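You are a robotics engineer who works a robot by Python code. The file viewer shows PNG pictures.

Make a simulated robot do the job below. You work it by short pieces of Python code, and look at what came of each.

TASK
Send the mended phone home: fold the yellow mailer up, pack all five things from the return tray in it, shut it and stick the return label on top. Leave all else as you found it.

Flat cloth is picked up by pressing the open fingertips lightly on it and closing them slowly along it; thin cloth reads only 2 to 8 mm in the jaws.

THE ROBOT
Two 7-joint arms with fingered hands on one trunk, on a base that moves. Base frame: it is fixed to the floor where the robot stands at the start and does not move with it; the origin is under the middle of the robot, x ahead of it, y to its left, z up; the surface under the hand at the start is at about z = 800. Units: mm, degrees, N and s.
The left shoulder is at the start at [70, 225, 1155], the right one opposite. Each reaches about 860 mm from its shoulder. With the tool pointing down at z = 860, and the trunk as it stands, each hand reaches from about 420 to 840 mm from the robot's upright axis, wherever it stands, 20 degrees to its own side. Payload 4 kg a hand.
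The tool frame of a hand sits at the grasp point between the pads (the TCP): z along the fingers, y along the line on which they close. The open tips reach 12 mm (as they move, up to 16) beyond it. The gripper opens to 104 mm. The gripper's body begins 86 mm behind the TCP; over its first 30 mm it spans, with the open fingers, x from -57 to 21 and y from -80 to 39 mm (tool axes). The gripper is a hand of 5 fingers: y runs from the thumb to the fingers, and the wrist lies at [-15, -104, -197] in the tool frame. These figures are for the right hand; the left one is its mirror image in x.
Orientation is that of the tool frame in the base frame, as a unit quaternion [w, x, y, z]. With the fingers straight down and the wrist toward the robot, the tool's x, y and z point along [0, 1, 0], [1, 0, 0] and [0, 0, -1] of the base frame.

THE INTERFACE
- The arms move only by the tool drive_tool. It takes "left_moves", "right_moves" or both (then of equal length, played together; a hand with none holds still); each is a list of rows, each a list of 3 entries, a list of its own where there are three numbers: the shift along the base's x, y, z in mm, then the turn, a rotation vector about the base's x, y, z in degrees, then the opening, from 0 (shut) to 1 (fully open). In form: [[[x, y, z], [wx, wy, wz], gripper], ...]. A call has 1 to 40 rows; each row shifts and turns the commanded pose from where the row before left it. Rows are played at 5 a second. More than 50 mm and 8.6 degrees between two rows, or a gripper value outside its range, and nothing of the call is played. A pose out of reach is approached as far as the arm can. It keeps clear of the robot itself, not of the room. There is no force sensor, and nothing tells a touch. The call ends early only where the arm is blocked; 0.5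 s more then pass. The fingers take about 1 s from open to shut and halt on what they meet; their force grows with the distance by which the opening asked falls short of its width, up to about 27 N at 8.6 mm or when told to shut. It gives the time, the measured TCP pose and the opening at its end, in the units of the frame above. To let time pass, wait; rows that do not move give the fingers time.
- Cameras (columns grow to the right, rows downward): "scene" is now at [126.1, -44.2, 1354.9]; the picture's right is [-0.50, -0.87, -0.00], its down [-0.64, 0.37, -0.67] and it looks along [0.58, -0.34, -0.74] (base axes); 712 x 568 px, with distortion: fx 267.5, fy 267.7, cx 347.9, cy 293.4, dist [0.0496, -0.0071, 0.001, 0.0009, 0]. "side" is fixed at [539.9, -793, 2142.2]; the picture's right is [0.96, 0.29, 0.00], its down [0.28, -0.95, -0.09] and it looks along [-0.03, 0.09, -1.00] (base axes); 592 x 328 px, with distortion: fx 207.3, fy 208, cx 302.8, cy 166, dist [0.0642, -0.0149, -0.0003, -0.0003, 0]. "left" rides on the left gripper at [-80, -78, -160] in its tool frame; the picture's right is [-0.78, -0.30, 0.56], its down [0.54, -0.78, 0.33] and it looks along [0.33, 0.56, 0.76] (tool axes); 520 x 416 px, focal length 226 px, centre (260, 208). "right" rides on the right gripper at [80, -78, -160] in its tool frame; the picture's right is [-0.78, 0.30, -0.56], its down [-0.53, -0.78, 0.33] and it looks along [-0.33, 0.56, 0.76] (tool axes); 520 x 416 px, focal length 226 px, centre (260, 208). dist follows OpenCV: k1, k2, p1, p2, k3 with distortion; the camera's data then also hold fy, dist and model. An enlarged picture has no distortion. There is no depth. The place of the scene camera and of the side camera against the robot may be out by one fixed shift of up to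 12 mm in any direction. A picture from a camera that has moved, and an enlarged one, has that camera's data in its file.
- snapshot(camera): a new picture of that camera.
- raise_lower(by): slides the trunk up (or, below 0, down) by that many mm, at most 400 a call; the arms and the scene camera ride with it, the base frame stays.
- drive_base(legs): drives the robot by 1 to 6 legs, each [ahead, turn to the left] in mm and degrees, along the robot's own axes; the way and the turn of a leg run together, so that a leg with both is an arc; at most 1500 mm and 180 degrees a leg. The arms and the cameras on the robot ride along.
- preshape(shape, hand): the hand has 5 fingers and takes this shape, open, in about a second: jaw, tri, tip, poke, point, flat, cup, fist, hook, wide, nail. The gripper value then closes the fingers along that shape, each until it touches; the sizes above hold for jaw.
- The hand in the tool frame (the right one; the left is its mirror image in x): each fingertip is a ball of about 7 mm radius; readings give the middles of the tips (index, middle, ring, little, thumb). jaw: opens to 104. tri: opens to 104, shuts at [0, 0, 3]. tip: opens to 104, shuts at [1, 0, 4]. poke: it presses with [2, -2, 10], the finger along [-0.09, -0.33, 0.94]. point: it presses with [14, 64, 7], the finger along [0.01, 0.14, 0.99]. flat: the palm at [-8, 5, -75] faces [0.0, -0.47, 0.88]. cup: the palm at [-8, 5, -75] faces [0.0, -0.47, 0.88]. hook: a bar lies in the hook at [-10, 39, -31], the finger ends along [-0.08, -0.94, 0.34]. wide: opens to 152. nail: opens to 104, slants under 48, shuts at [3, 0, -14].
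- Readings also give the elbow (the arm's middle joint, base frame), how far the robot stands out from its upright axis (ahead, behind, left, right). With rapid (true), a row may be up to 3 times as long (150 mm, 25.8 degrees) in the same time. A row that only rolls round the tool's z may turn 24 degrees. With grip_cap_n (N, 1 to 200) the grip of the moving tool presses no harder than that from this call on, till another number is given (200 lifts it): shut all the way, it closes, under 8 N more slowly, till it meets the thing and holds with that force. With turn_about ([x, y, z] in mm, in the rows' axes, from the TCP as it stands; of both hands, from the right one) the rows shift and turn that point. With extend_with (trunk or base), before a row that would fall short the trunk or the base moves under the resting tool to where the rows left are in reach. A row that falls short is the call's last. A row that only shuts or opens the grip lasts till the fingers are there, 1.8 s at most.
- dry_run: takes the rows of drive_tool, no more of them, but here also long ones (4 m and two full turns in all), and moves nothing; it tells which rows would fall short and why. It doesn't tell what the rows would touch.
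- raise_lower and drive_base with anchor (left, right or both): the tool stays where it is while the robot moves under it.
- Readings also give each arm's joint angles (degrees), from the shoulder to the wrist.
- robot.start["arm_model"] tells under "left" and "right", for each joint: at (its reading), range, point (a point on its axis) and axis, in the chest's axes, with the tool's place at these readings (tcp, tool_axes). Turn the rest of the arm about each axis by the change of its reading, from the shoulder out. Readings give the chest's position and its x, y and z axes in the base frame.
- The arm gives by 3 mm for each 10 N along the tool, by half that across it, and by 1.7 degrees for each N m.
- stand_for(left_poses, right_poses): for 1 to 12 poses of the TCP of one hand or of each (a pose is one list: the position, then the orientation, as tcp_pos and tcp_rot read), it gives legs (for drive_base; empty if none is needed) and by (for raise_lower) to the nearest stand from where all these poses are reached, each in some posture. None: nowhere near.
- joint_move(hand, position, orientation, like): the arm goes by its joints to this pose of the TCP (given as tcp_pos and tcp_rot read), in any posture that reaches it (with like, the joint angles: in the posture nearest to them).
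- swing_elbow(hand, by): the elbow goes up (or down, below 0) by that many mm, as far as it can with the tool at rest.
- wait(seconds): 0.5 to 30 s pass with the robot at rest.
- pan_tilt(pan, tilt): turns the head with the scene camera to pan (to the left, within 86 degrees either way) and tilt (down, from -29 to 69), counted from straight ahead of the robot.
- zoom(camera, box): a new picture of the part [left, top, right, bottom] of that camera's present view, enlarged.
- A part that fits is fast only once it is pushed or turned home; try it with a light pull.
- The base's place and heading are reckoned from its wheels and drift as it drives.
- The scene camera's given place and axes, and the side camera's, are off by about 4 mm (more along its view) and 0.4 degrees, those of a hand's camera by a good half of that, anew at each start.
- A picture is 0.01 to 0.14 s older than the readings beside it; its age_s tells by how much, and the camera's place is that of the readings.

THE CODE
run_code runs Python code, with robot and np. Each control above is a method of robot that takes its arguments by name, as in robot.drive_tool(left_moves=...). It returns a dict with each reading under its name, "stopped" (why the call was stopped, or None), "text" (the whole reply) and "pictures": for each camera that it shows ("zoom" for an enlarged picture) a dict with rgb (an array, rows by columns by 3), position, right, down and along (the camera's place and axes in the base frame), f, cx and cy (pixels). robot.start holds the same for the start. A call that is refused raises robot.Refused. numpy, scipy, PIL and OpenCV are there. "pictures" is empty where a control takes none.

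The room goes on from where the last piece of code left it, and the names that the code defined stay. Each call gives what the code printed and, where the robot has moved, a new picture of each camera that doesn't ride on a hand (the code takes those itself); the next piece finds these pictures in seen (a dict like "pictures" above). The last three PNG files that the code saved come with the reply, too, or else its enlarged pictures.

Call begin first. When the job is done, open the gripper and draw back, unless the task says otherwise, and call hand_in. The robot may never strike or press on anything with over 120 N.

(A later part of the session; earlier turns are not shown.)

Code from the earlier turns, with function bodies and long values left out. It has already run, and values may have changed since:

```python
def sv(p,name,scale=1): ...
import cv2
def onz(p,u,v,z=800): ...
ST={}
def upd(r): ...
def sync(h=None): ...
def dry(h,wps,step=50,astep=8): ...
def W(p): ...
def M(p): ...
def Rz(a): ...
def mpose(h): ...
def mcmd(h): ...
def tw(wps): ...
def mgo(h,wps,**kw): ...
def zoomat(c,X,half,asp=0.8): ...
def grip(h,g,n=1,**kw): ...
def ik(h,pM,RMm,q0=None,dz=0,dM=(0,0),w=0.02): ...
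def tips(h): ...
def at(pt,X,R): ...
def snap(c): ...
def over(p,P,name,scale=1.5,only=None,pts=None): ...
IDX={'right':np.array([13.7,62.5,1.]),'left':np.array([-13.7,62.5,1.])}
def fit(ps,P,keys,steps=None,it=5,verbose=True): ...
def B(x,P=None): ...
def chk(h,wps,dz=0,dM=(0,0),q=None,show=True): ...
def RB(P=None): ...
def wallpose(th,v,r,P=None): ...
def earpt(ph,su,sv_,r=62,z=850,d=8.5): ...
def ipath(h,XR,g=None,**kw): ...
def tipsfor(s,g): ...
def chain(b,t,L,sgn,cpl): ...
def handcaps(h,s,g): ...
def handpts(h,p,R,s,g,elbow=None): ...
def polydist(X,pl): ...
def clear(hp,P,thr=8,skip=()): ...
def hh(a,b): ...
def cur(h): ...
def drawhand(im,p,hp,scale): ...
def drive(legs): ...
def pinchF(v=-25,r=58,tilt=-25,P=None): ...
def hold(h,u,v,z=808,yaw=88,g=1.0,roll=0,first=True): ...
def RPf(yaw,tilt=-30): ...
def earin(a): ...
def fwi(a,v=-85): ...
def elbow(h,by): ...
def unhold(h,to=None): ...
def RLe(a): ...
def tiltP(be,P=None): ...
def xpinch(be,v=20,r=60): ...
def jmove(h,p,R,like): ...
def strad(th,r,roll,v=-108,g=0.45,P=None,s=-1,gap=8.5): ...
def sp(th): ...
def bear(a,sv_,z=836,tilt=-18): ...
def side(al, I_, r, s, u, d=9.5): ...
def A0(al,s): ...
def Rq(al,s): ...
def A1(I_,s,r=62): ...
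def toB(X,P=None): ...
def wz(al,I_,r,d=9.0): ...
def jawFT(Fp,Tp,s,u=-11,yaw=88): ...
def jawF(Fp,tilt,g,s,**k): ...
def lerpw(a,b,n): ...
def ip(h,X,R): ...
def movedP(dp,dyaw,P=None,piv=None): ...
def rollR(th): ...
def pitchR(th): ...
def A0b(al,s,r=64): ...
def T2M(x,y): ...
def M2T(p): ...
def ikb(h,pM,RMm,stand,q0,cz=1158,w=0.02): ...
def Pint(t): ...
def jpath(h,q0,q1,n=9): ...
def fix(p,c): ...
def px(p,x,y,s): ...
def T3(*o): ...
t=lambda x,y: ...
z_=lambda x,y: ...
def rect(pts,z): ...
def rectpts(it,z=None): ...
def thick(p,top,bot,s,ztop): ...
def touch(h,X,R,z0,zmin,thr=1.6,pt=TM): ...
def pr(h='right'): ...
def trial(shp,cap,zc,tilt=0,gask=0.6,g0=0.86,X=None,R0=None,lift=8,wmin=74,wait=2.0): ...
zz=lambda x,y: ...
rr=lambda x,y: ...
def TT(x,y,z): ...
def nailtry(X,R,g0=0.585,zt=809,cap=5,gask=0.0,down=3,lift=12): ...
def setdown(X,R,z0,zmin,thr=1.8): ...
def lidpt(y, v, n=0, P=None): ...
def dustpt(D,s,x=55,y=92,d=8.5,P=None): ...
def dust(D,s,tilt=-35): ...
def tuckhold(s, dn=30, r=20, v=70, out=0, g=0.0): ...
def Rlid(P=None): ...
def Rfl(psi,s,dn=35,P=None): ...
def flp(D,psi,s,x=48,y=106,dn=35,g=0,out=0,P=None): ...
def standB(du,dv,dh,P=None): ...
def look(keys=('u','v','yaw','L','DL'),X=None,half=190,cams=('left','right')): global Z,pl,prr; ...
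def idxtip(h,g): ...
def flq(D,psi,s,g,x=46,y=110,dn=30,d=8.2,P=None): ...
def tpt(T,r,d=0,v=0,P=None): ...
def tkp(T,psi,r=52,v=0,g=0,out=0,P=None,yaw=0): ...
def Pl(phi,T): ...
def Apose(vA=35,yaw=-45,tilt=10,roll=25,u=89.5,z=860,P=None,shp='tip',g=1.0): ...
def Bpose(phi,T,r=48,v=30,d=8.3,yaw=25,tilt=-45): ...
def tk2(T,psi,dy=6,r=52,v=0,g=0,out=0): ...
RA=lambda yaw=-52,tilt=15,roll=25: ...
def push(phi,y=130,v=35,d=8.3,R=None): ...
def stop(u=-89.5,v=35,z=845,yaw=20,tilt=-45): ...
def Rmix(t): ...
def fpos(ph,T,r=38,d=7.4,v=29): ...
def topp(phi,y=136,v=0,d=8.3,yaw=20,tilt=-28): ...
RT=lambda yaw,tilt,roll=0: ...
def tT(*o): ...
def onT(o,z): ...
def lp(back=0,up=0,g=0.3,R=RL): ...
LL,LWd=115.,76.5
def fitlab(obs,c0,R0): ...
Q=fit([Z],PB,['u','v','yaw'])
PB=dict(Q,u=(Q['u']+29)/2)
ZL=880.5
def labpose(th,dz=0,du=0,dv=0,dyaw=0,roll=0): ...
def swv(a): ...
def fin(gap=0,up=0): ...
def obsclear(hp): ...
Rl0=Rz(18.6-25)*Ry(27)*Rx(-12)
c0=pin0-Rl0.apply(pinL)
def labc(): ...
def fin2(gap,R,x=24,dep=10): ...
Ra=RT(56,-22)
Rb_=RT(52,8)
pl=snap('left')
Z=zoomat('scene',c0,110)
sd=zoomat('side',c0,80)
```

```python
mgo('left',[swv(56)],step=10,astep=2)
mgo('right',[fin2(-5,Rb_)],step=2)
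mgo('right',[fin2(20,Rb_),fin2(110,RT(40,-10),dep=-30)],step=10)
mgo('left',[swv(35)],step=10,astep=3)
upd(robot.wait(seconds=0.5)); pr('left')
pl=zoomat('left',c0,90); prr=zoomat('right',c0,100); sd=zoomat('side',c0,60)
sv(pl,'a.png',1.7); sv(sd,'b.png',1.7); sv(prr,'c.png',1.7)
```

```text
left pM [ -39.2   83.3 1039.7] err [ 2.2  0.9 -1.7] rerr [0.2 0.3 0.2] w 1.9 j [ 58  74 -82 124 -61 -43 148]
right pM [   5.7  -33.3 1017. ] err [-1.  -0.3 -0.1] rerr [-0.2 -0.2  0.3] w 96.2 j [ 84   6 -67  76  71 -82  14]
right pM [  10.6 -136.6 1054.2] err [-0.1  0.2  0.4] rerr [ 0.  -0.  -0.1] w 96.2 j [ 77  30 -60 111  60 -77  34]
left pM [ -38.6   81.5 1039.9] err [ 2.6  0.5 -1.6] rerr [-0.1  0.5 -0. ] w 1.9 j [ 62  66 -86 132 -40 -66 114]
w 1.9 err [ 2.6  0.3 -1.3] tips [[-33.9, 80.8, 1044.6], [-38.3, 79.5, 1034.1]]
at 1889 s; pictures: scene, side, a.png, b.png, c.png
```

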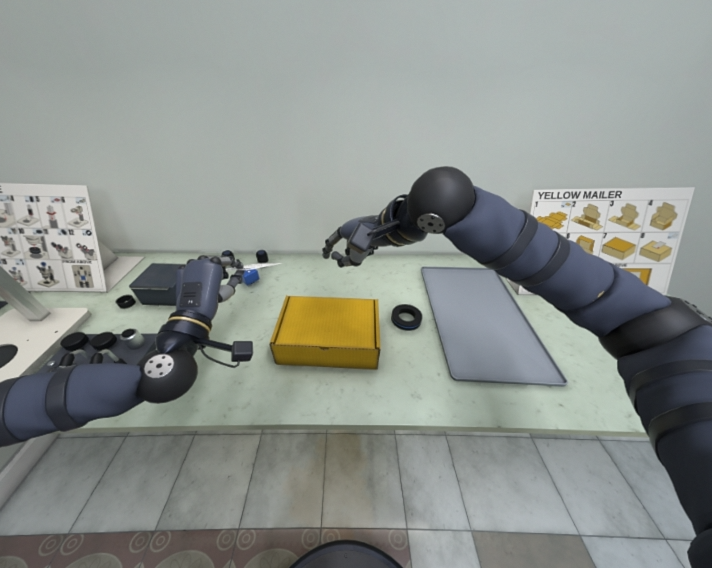

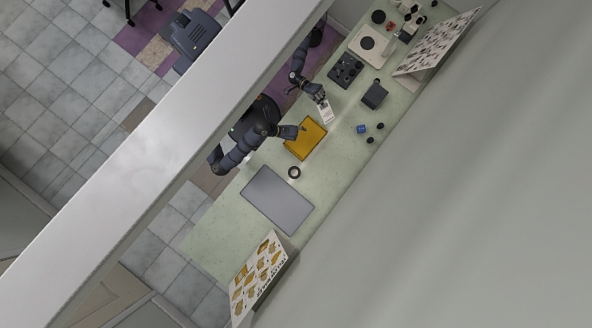

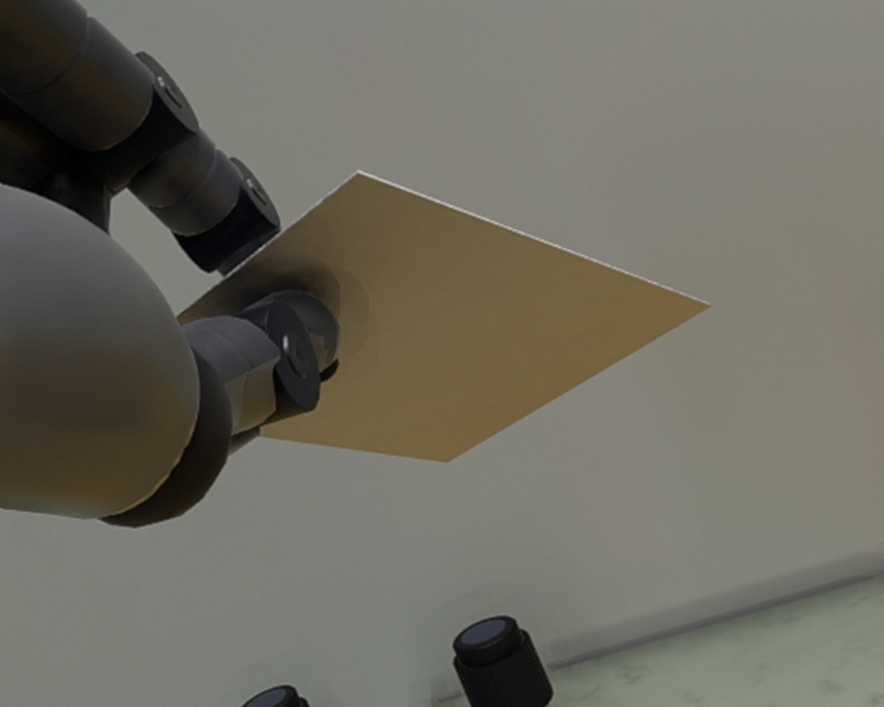

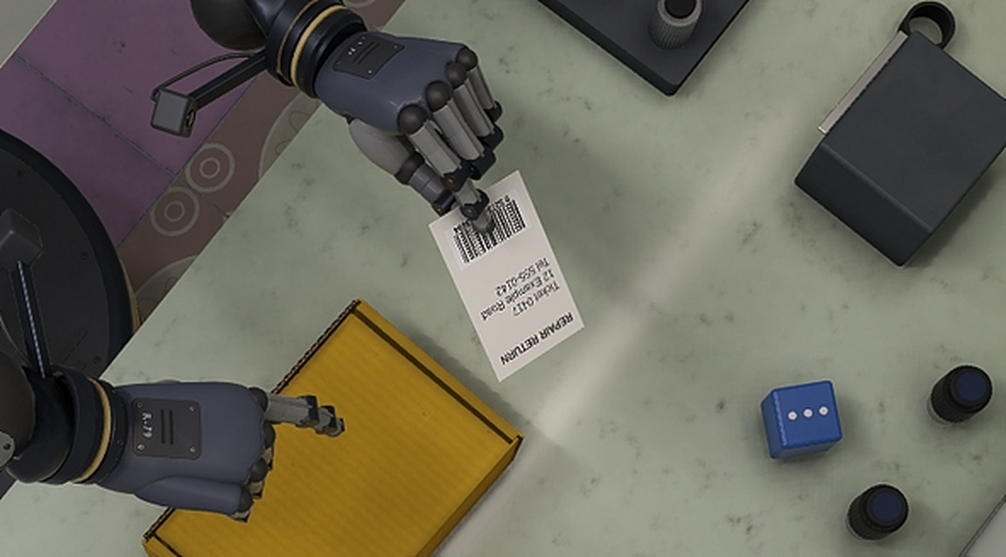

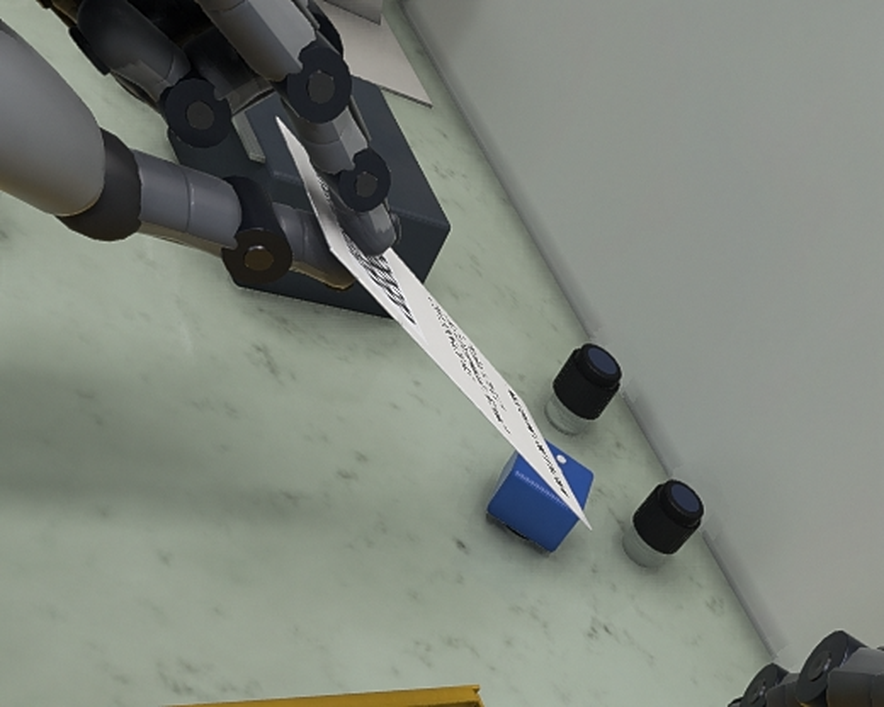

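```python
ob=[('NR',px(pl,358,171,1.7),1),('FR',px(pl,712,304,1.7),1),('FL',px(pl,447,462,1.7),1),
    ('NL',px(prr,276,117,1.7),.8),('NR',px(prr,330,250,1.7),.8),('FR',px(prr,592,530,1.7),.8),
    ('NL',px(sd,519,170,1.7),.3),('NR',px(sd,428,224,1.7),.3),('FL',px(sd,585,327,1.7),.3),('FR',px(sd,500,381,1.7),.3)]
p,R=mpose('left')
cL,RLb=fitlab(ob,c0,Rl0)
cT=R.inv().apply(cL-p); RTl=R.inv()*RLb
print('ypr',(Rz(-18.6)*RLb).as_euler('ZYX',degrees=True).round(1),'in tool',cT.round(1),RTl.as_matrix().round(2))
print('tips in label frame',RLb.inv().apply(tips('left')[[0,4]]-cL).round(1))
for th in (16,20,24,28):
    w=labpose(th); q,e,pts=ik('left',w[0],w[1]); print(th,q.astype(int),e,toB(pts,PB).round().tolist(),clear(handpts('left',w[0],w[1],'tip',0.0,pts[0]),PB,25)[:6])
```

```text
res [1.4 0.8 0.9 2.2 1.3 1.2 1.3 1.3 1.5 1.3]
ypr [-22.1  26.6 -14.4] in tool [-7.3 -3.5 43.1] [[-0.2   0.98 -0.01]
 [-0.08 -0.01  1.  ]
 [ 0.98  0.2   0.08]]
tips in label frame [[-41.6  -3.1   5.6]
 [-40.7  -1.7  -5.8]]
16 [ 45  19 -97  99 -71 -99  96] 0.0 [[-296.0, 253.0, 920.0], [-251.0, -44.0, 844.0]] [(3, 'F', 'thumbP'), (6, 'L', 'thumbP'), (6, 'T', 'thumbP'), (8, 'L', 'thumb'), (10, 'table', 'wrist'), (14, 'F', 'thenar')]
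20 [ 46  19 -96 102 -67 -98  93] 0.0 [[-291.0, 258.0, 926.0], [-252.0, -44.0, 865.0]] [(12, 'F', 'thumbP'), (15, 'L', 'thumbP'), (15, 'T', 'thumbP'), (16, 'L', 'thumb'), (20, 'F', 'thenar'), (21, 'T', 'thumb')]
24 [ 48  20 -95 106 -61 -98  90] 0.0 [[-285.0, 261.0, 934.0], [-254.0, -45.0, 887.0]] [(22, 'F', 'thumbP'), (23, 'L', 'thumbP'), (24, 'L', 'thumb'), (24, 'T', 'thumbP')]
28 [ 50  20 -94 109 -55 -98  87] 0.0 [[-279.0, 263.0, 943.0], [-251.0, -44.0, 909.0]] []
at 1889 s; pictures: none, as the robot has not moved
```

```python
Rv=RPf(75,-25)
mgo('right',[(at(IDX['right'],B([10,-190,1010]),Rv),Rv,None),(at(IDX['right'],B([10,-175,940]),Rv),Rv,None)],step=20)
sync('left'); p,R=mcmd('left')
wl=lerpw((p,R,0.0),labpose(24,dz=70),4)+[labpose(21,dz=15)]
hR=handpts('right',*mpose('right'),'point',1.0); q=None
for w in wl:
    q,e,pts=ik('left',w[0],w[1],q0=q); hp=handpts('left',w[0],w[1],'tip',0.0,pts[0]); print(q.astype(int),e,obsclear(hp),hh(hp,hR),clear(hp,PB,20))
dry('left',tw(wl+[labpose(21)]))
mgo('left',wl,step=10,astep=3); upd(robot.wait(seconds=0.5))
print('elbow',toB(M(ST['left_elbow']),PB).round())
def lv():
    global Z,sd,prr
    Z=zoomat('scene',B([0,-10,890]),110); prr=zoomat('right',B([0,-20,895]),110); sd=zoomat('side',B([0,-10,890]),70)
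    pts=np.r_[labc(),[B([x,y,ZL]) for x in (2-LL/2,2+LL/2) for y in (-20-LWd/2,-20+LWd/2)]]
    over(Z,None,'a.png',1.3,pts=pts); over(prr,None,'b.png',1.7,pts=pts); sv(sd,'c.png',1.7)
lv()
```

```text
right pM [  99.  -302.   913.3] err [ 0.1 -1.8 -1.2] rerr [-0.1 -0.3  0.1] w 96.2 j [ 46  52 -43  89 114 -59 -59]
[ 60  55 -88 131 -43 -78 104] 0.0 184 (286, 'cam', 'index') []
[ 59  43 -90 128 -46 -87  95] 0.0 149 (243, 'cam', 'index') []
[ 57  31 -92 123 -50 -95  88] 0.0 137 (199, 'thumbP', 'index') []
[  56   20  -94  115  -54 -101   83] 0.0 157 (153, 'thumbP', 'index') []
[  52   19  -99  106  -61 -101   92] 0.0 163 (145, 'indexM', 'index') []
every row is in reach
left fingertips at the last pose, as now bent (base frame): [[434.0, -514.0, 921.0], [377.0, -490.0, 930.0], [374.0, -472.0, 932.0], [372.0, -459.0, 932.0], [431.0, -512.0, 911.0]]
left pM [  -0.4 -109.1  933.2] err [-0.6 -1.9  1.6] rerr [-0.  -0.2  0. ] w 1.9 j [ 49  20 -96 106 -64 -98  90]
elbow [-281.  258.  937.]
at 1898 s; pictures: scene, side, a.png, b.png, c.png
```

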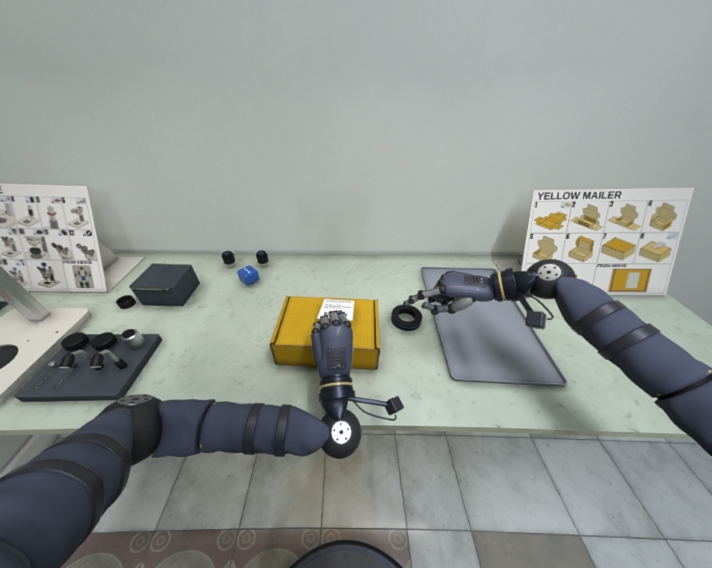

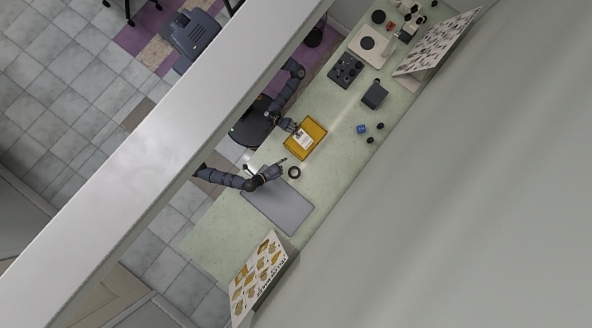

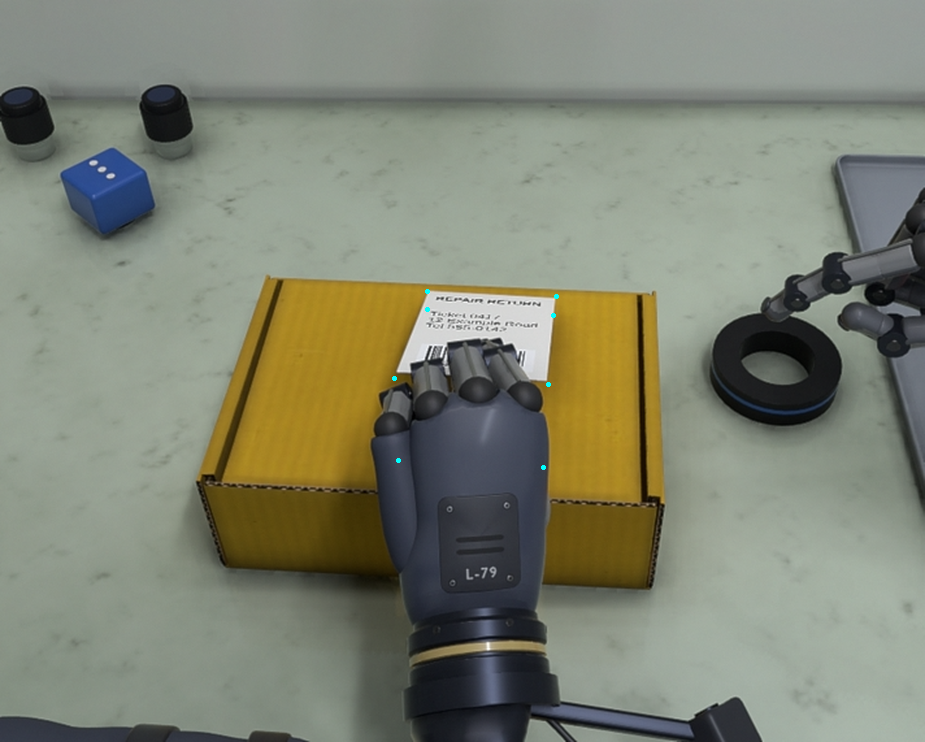

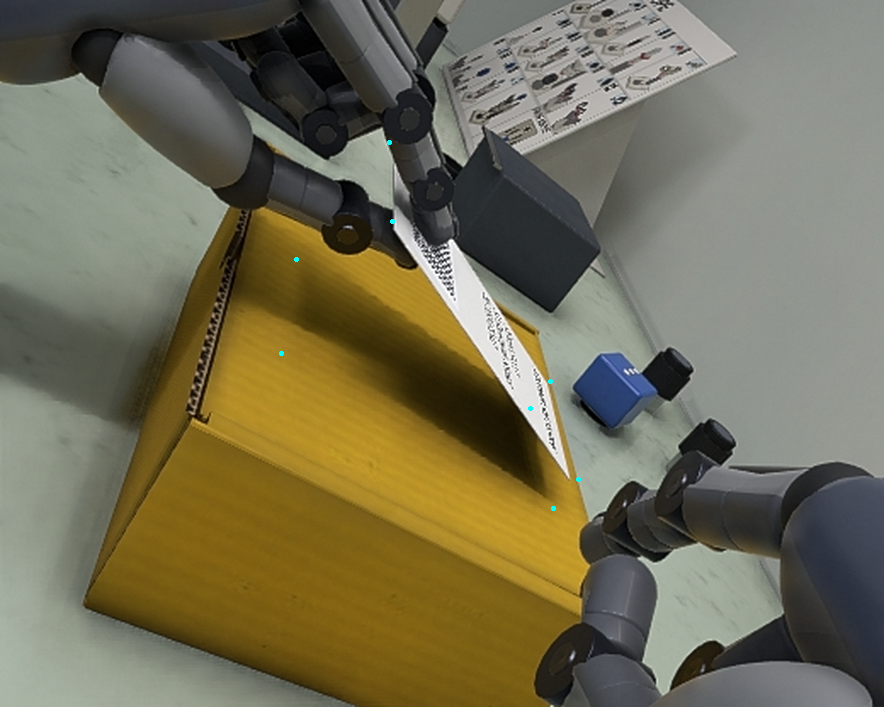

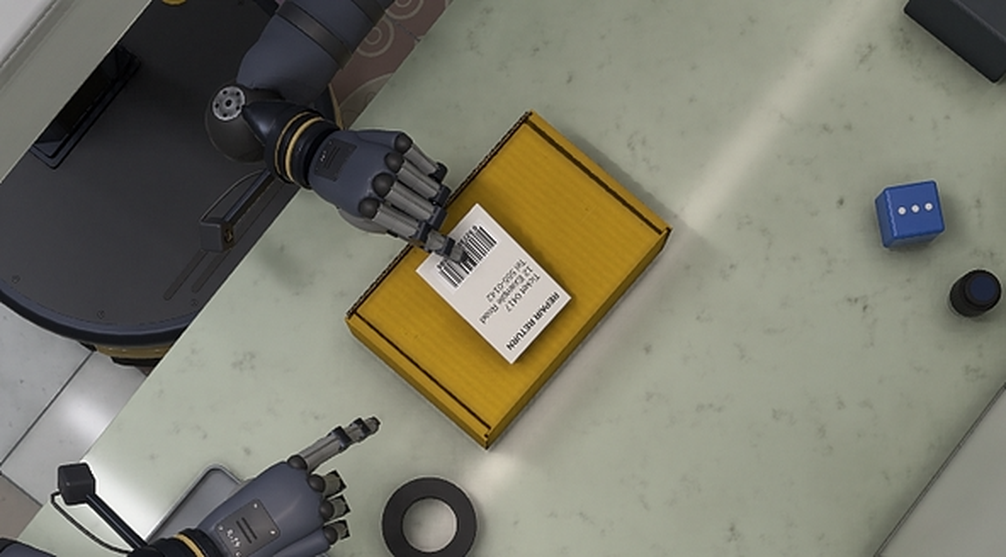

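```python
mgo('left',[labpose(21,dz=5,du=2,dv=1),labpose(21,dz=-2,du=2,dv=1)],step=2.5); upd(robot.wait(seconds=0.5)); pr('left')
print('elbow',toB(M(ST['left_elbow']),PB).round(), toB(labc(),PB).round(1))
lv()
```

```text
left pM [   1.3 -107.5  916.3] err [-0.6 -1.9  1.7] rerr [ 0. -0.  0.] w 1.9 j [ 47  19 -96 103 -65 -98  93]
w 1.9 err [-0.6 -2.   1.7] tips [[5.9, -108.3, 920.9], [2.3, -107.9, 910.0]]
elbow [-289.  256.  931.] [[-47.  -59.  921.4]
 [-46.9  17.5 921.4]
 [ 60.4  17.3 880. ]
 [ 60.3 -59.2 880.1]]
at 1901 s; pictures: scene, side, a.png, b.png, c.png
```

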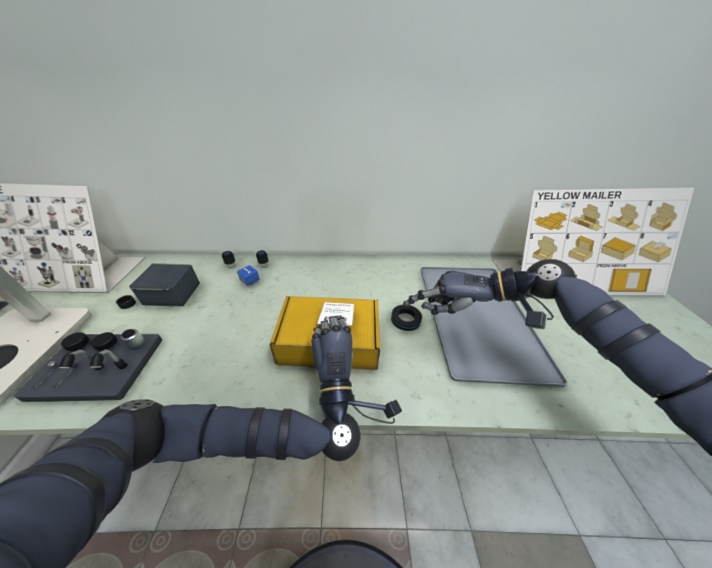

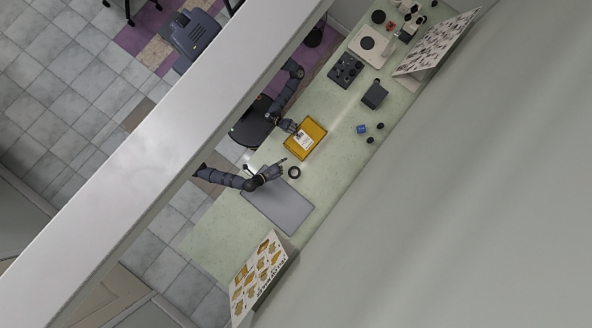

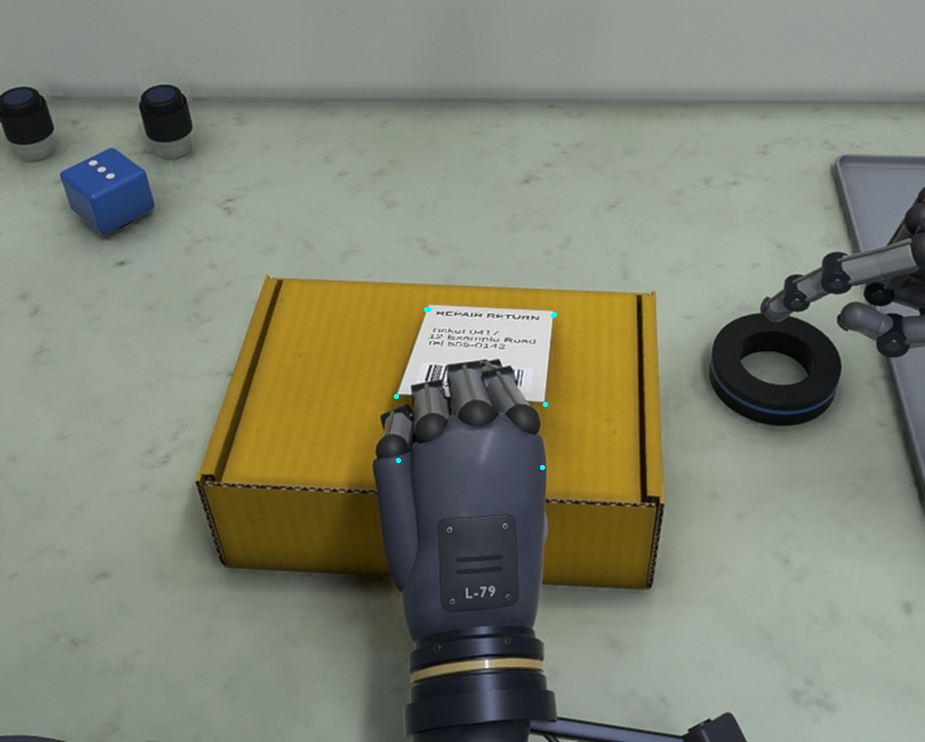

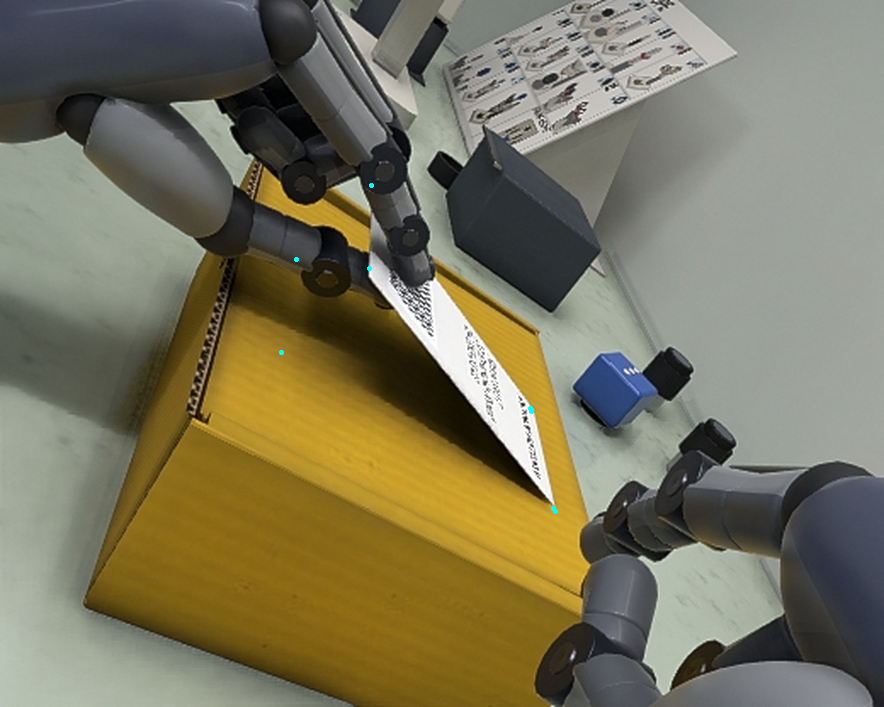

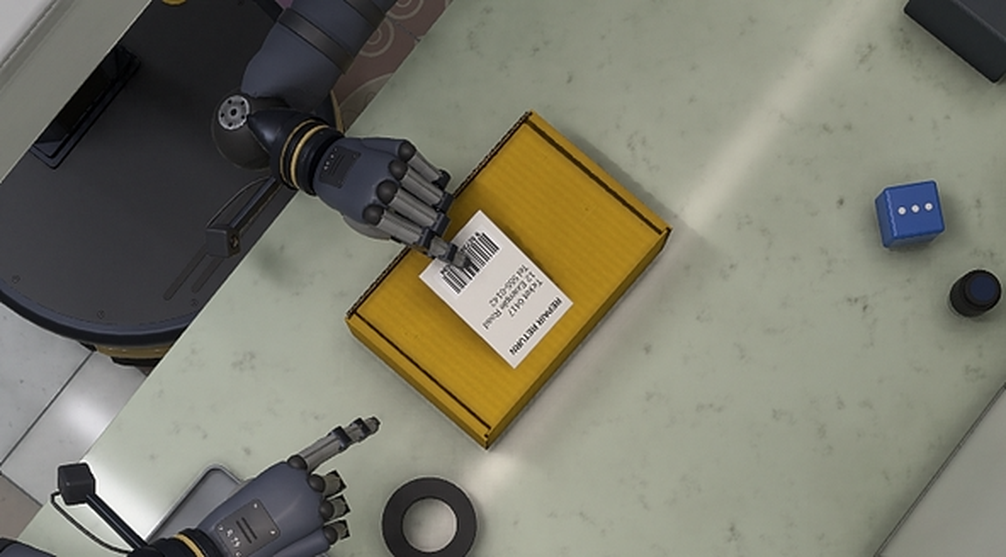

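```python
def thp(u,z,th,g,v=-22):
    R=labpose(th)[1]; return at([0,-8-52*g,2.5],B([u,v,z-1.7]),R),R,g
print(toB(tips('left')[4],PB).round(1))
for a in [(-46,904,25,0.14),(-50,894,31,0.14),(-75,894,31,0.14)]:
    w=thp(*a); print(a,clear(handpts('left',w[0],w[1],'tip',0.14),PB,12))
grip('left',0.05,2); grip('left',0.12,3); upd(robot.wait(seconds=0.5))
t=toB(tips('left')[4],PB); print(t.round(1))
mgo('left',[thp(-45,904,25,0.14,v=t[1]+1.7)],step=1.5,astep=1); upd(robot.wait(seconds=0.5))
print(toB(tips('left')[4],PB).round(1)); vth=t[1]+1.7
lv()
```

```text
[-33.4 -22.5 910. ]
(-46, 904, 25, 0.14) [(10, 'F', 'thumbP'), (11, 'L', 'thumbP'), (11, 'T', 'thumbP')]
(-50, 894, 31, 0.14) [(2, 'F', 'thumbP'), (3, 'L', 'thumbP'), (3, 'T', 'thumbP'), (4, 'L', 'thumb'), (5, 'F', 'thumb'), (5, 'T', 'thumb')]
(-75, 894, 31, 0.14) [(3, 'F', 'thumb'), (7, 'L', 'thumb'), (7, 'T', 'thumb'), (9, 'F', 'thumbP')]
[-35.4 -20.9 903.1]
left pM [  -5.9 -108.1  917.6] err [ 0.8 -0.5  0.1] rerr [-0.  -0.3 -0.1] w 11.5 j [ 47  20 -95 107 -62 -98  89]
[-43.6 -19.6 902.2]
at 1905 s; pictures: scene, side, a.png, b.png, c.png
```

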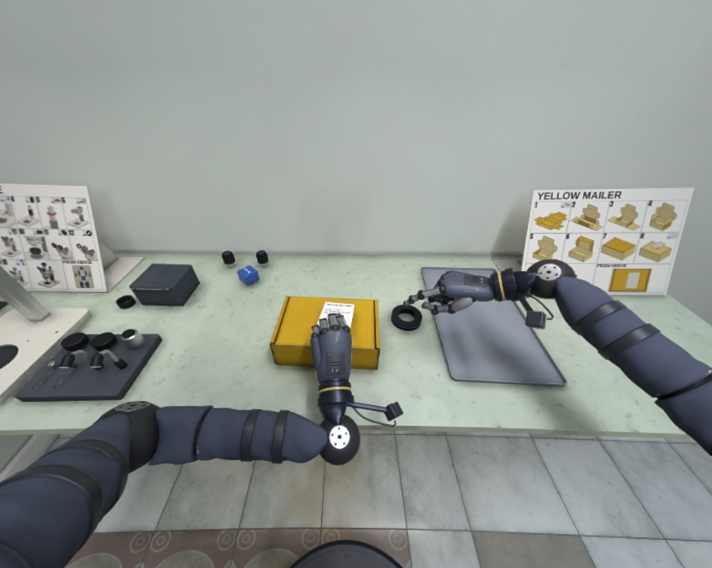

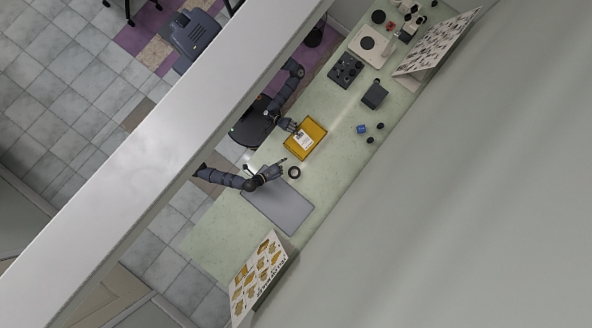

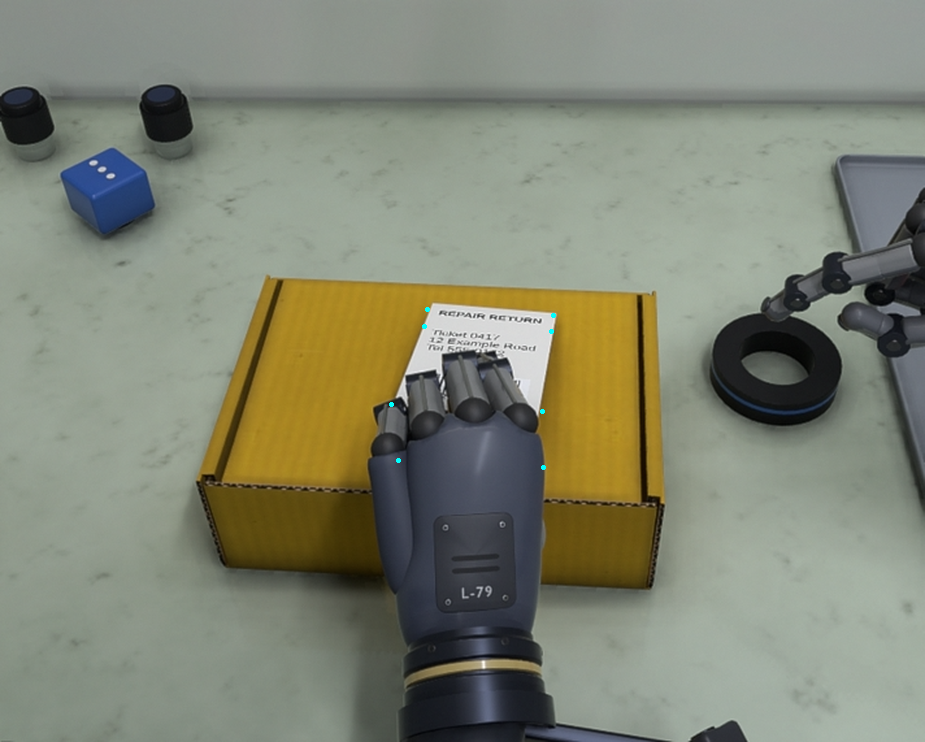

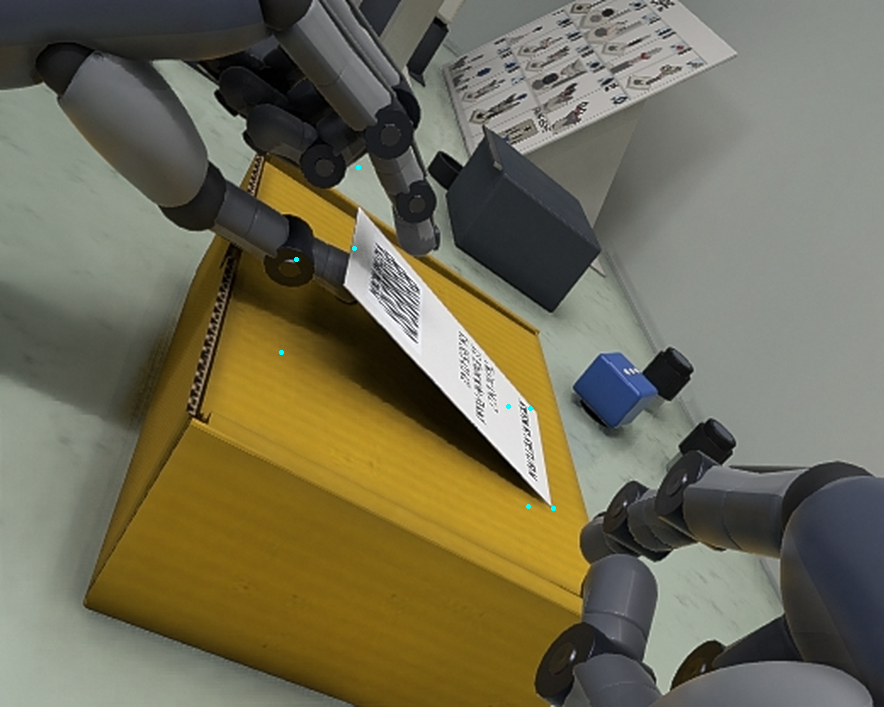

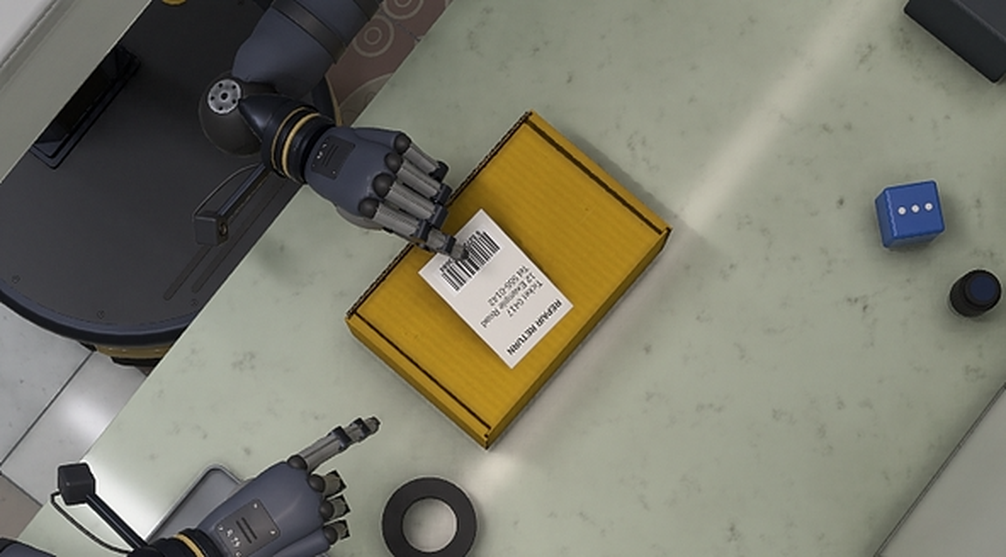

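```python
mgo('left',[thp(-49,900,29,0.14,v=vth-2),thp(-51,896.5,33,0.14,v=vth-2.5)],step=1.2,astep=1,quiet=True)
print(toB(tips('left')[4],PB).round(1))
mgo('left',[thp(-66,896,33,0.14,v=vth-2.5)],step=1.5,quiet=True)
mgo('left',[thp(-95,905,33,0.14,v=vth-2.5),thp(-130,950,35,0.14,v=vth)],step=8); upd(robot.wait(seconds=0.5))
lv()
```

```text
[-52.2 -22.  896.3]
left pM [ -86.9 -129.5  964.7] err [-0.7 -0.1  2. ] rerr [-0.3 -0.5 -0.3] w 11.5 j [ 33  20 -84 129 -64 -99  64]
at 1913 s; pictures: scene, side, a.png, b.png, c.png
```

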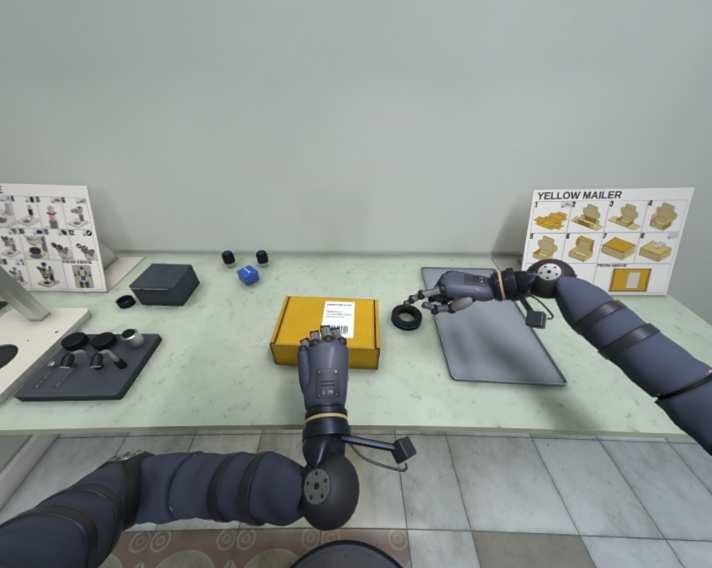

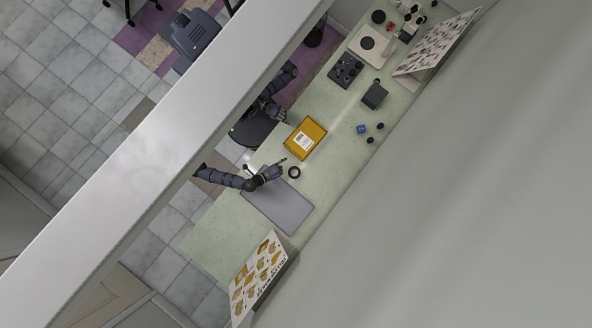

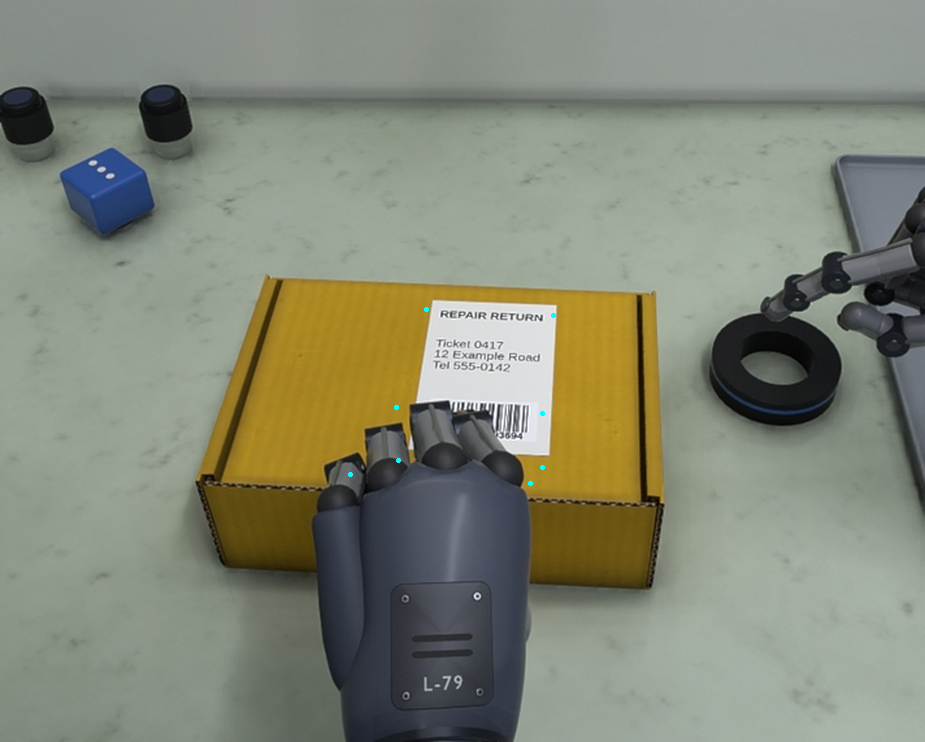

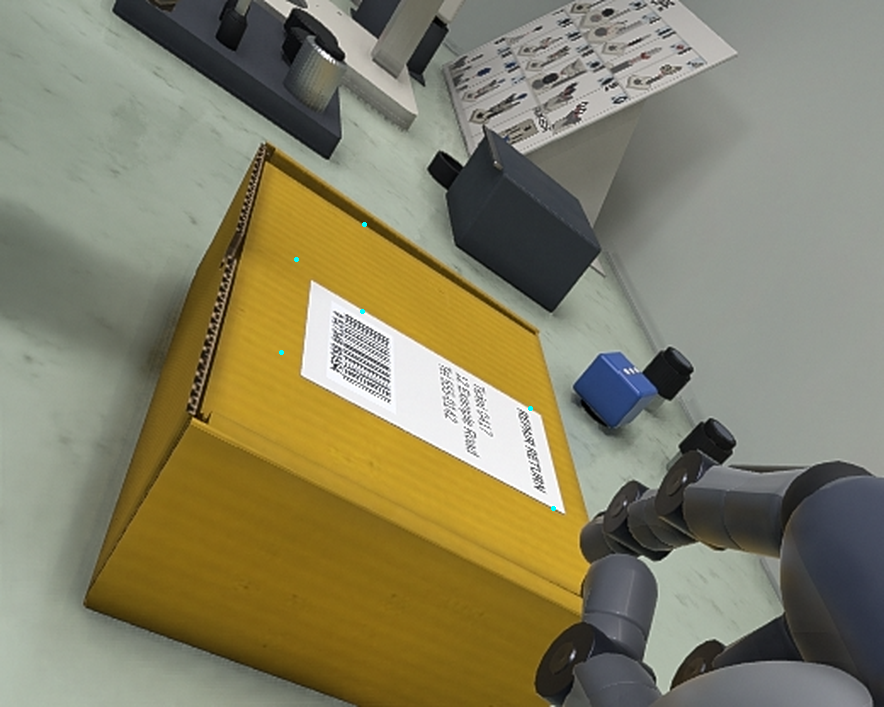

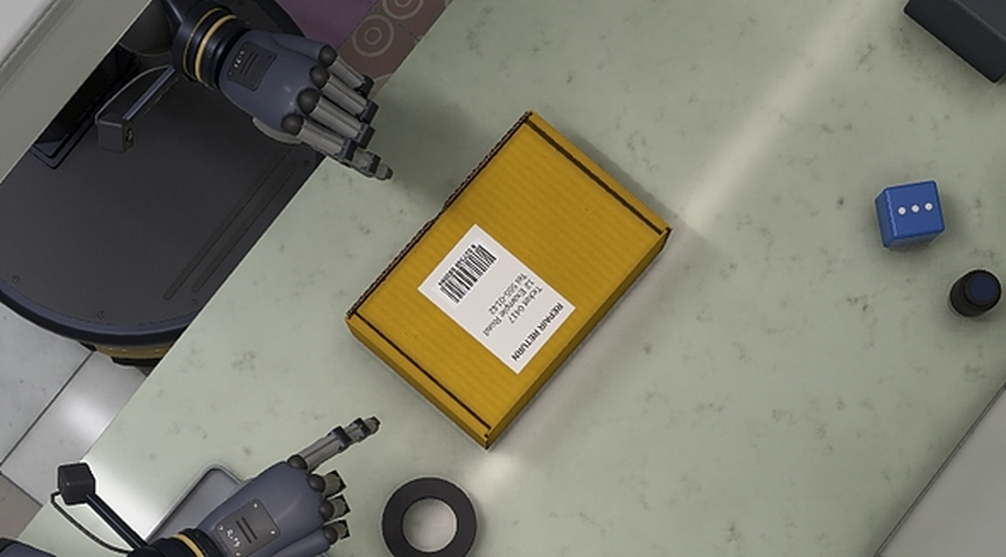

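```python
mgo('left',[(B([-110,80,1010]),RPf(-10,-45),0.5),(B([-60,210,1020]),RPf(-35,-35),0.6)],step=20)
upd(robot.wait(seconds=0.5))
def labmeas(show=None):
    z=zoomat('scene',B([5,-20,880]),75); a=np.asarray(z['rgb']).astype(int)
    m=((a.min(2)>150)&(a[...,2]>=a[...,1]-6)).astype('uint8'); m=cv2.morphologyEx(m,cv2.MORPH_CLOSE,np.ones((9,9),'uint8'))
    cs,_=cv2.findContours(m,cv2.RETR_EXTERNAL,cv2.CHAIN_APPROX_NONE); c=max(cs,key=cv2.contourArea)[:,0]
    X=np.array([toB(M(onz(z,float(x),float(y),879)),PB)[:2] for x,y in c[::3]],'float32')
    (cu,cv_),(w_,h_),an=cv2.minAreaRect(X)
    if show: sv(z,show,1.2)
    return np.round([cu,cv_,max(w_,h_),min(w_,h_),(an+45)%90-45],1)
Z=zoomat('scene',B([0,0,850]),140); Q=fit([Z],PB,['u','v','yaw']); over(Z,Q,'a.png',1.3,only=['L','F','SL','SR'])
print(labmeas('b.png'))
```

```text
left pM [-92.  -76.6 988.3] err [  -6.8 -185.8  -31.7] rerr [  2.8 -17.5  33.4] w 36.9 j [ 36  36 -72 144 -39 -89  65]
STOP None ['left hand out of reach, approached as far as the arm can: row 4 (row 4: joint 4 at its end (1 is at the shoulder); short by 16.0 mm and 3.0 degrees)']
Traceback (most recent call last):
  File "code246", line 1, in <module>
    mgo('left',[(B([-110,80,1010]),RPf(-10,-45),0.5),(B([-60,210,1020]),RPf(-35,-35),0.6)],step=20)
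    ~~~^^^^^^^^^^^^^^^^^^^^^^^^^^^^^^^^^^^^^^^^^^^^^^^^^^^^^^^^^^^^^^^^^^^^^^^^^^^^^^^^^^^^^^^^^^^^
  File "code8", line 22, in mgo
    def mgo(h,wps,**kw): return go(h,tw(wps),**kw)
                                ~~^^^^^^^^^^^^^^^^
  File "code14", line 6, in go
    if bad(r) and not ok: raise Bad()
                          ^^^^^^^^^^^
Bad
at 1914 s; pictures: scene, side
```

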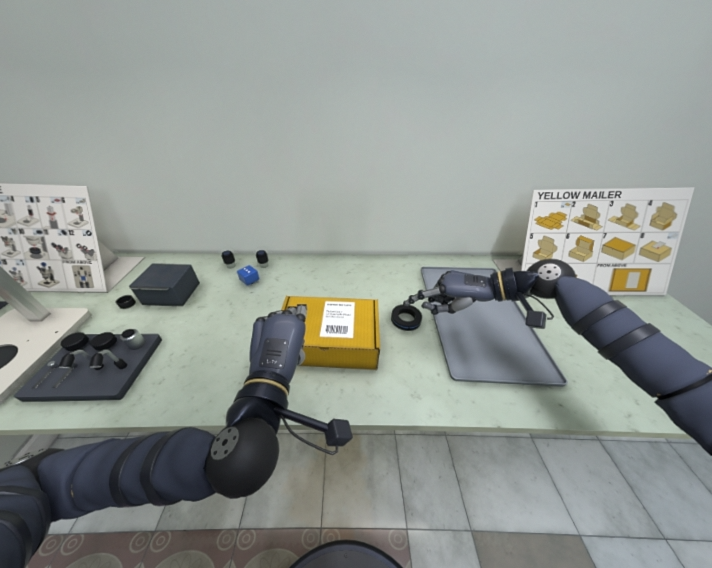

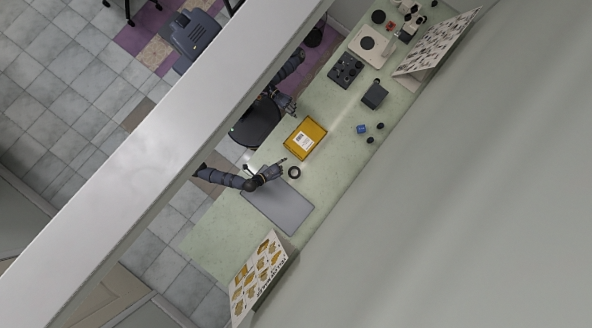

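```python
sync('left')
wl=[(B([-50,60,1020]),RPf(-10,-45),0.5),(B([-20,210,1020]),RPf(-25,-35),0.6)]
chk('left',wl); mgo('left',wl,step=20)
upd(robot.wait(seconds=0.5))
def labmeas(show=None):
    z=zoomat('scene',B([5,-20,880]),75); a=np.asarray(z['rgb']).astype(int)
    m=((a.min(2)>150)&(a[...,2]>=a[...,1]-6)).astype('uint8'); m=cv2.morphologyEx(m,cv2.MORPH_CLOSE,np.ones((9,9),'uint8'))
    cs,_=cv2.findContours(m,cv2.RETR_EXTERNAL,cv2.CHAIN_APPROX_NONE); c=max(cs,key=cv2.contourArea)[:,0]
    X=np.array([toB(M(onz(z,float(x),float(y),879)),PB)[:2] for x,y in c[::3]],'float32')
    (cu,cv_),(w_,h_),an=cv2.minAreaRect(X)
    if show: sv(z,show,1.2)
    return np.round([cu,cv_,max(w_,h_),min(w_,h_),(an+45)%90-45],1)
Z=zoomat('scene',B([0,0,850]),140); Q=fit([Z],PB,['u','v','yaw']); over(Z,Q,'a.png',1.3,only=['L','F','SL','SR'])
print(labmeas('b.png'))
```

```text
left [ -36.  -33. 1020.] [ 47  48 -58 138  -5 -70  67] 0.0 elbow [-414.  210.  996.] wrist [-249.  -38. 1086.]
left [ -47.  120. 1020.] [ 58  78 -59 119  56 -23  30] 0.1 elbow [-537.  259. 1111.] wrist [-240.  168. 1122.]
left pM [ -49.8  120.5 1020.5] err [-3.1  0.6  0.5] rerr [-0.2 -0.1 -0.4] w 62.8 j [ 60  78 -62 120  55 -22  31]
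{'u': 27.5, 'v': -77.2, 'yaw': 15.9, 'F': 90, 'FR': 90, 'FL': 90, 'B': 88.7, 'L': 92.8, 'BR': 90, 'SR': 90, 'IR': 180, 'BL': 90, 'roll': 0, 'z': 0, 'pitch': 0, 'SL': 90, 'IL': 180, 'DL': 95.0, 'T': 85, 'DR': 95} cost 7494
[ 11.1 -23.  114.8  74.5   0.6]
at 1918 s; pictures: scene, side, a.png, b.png
```

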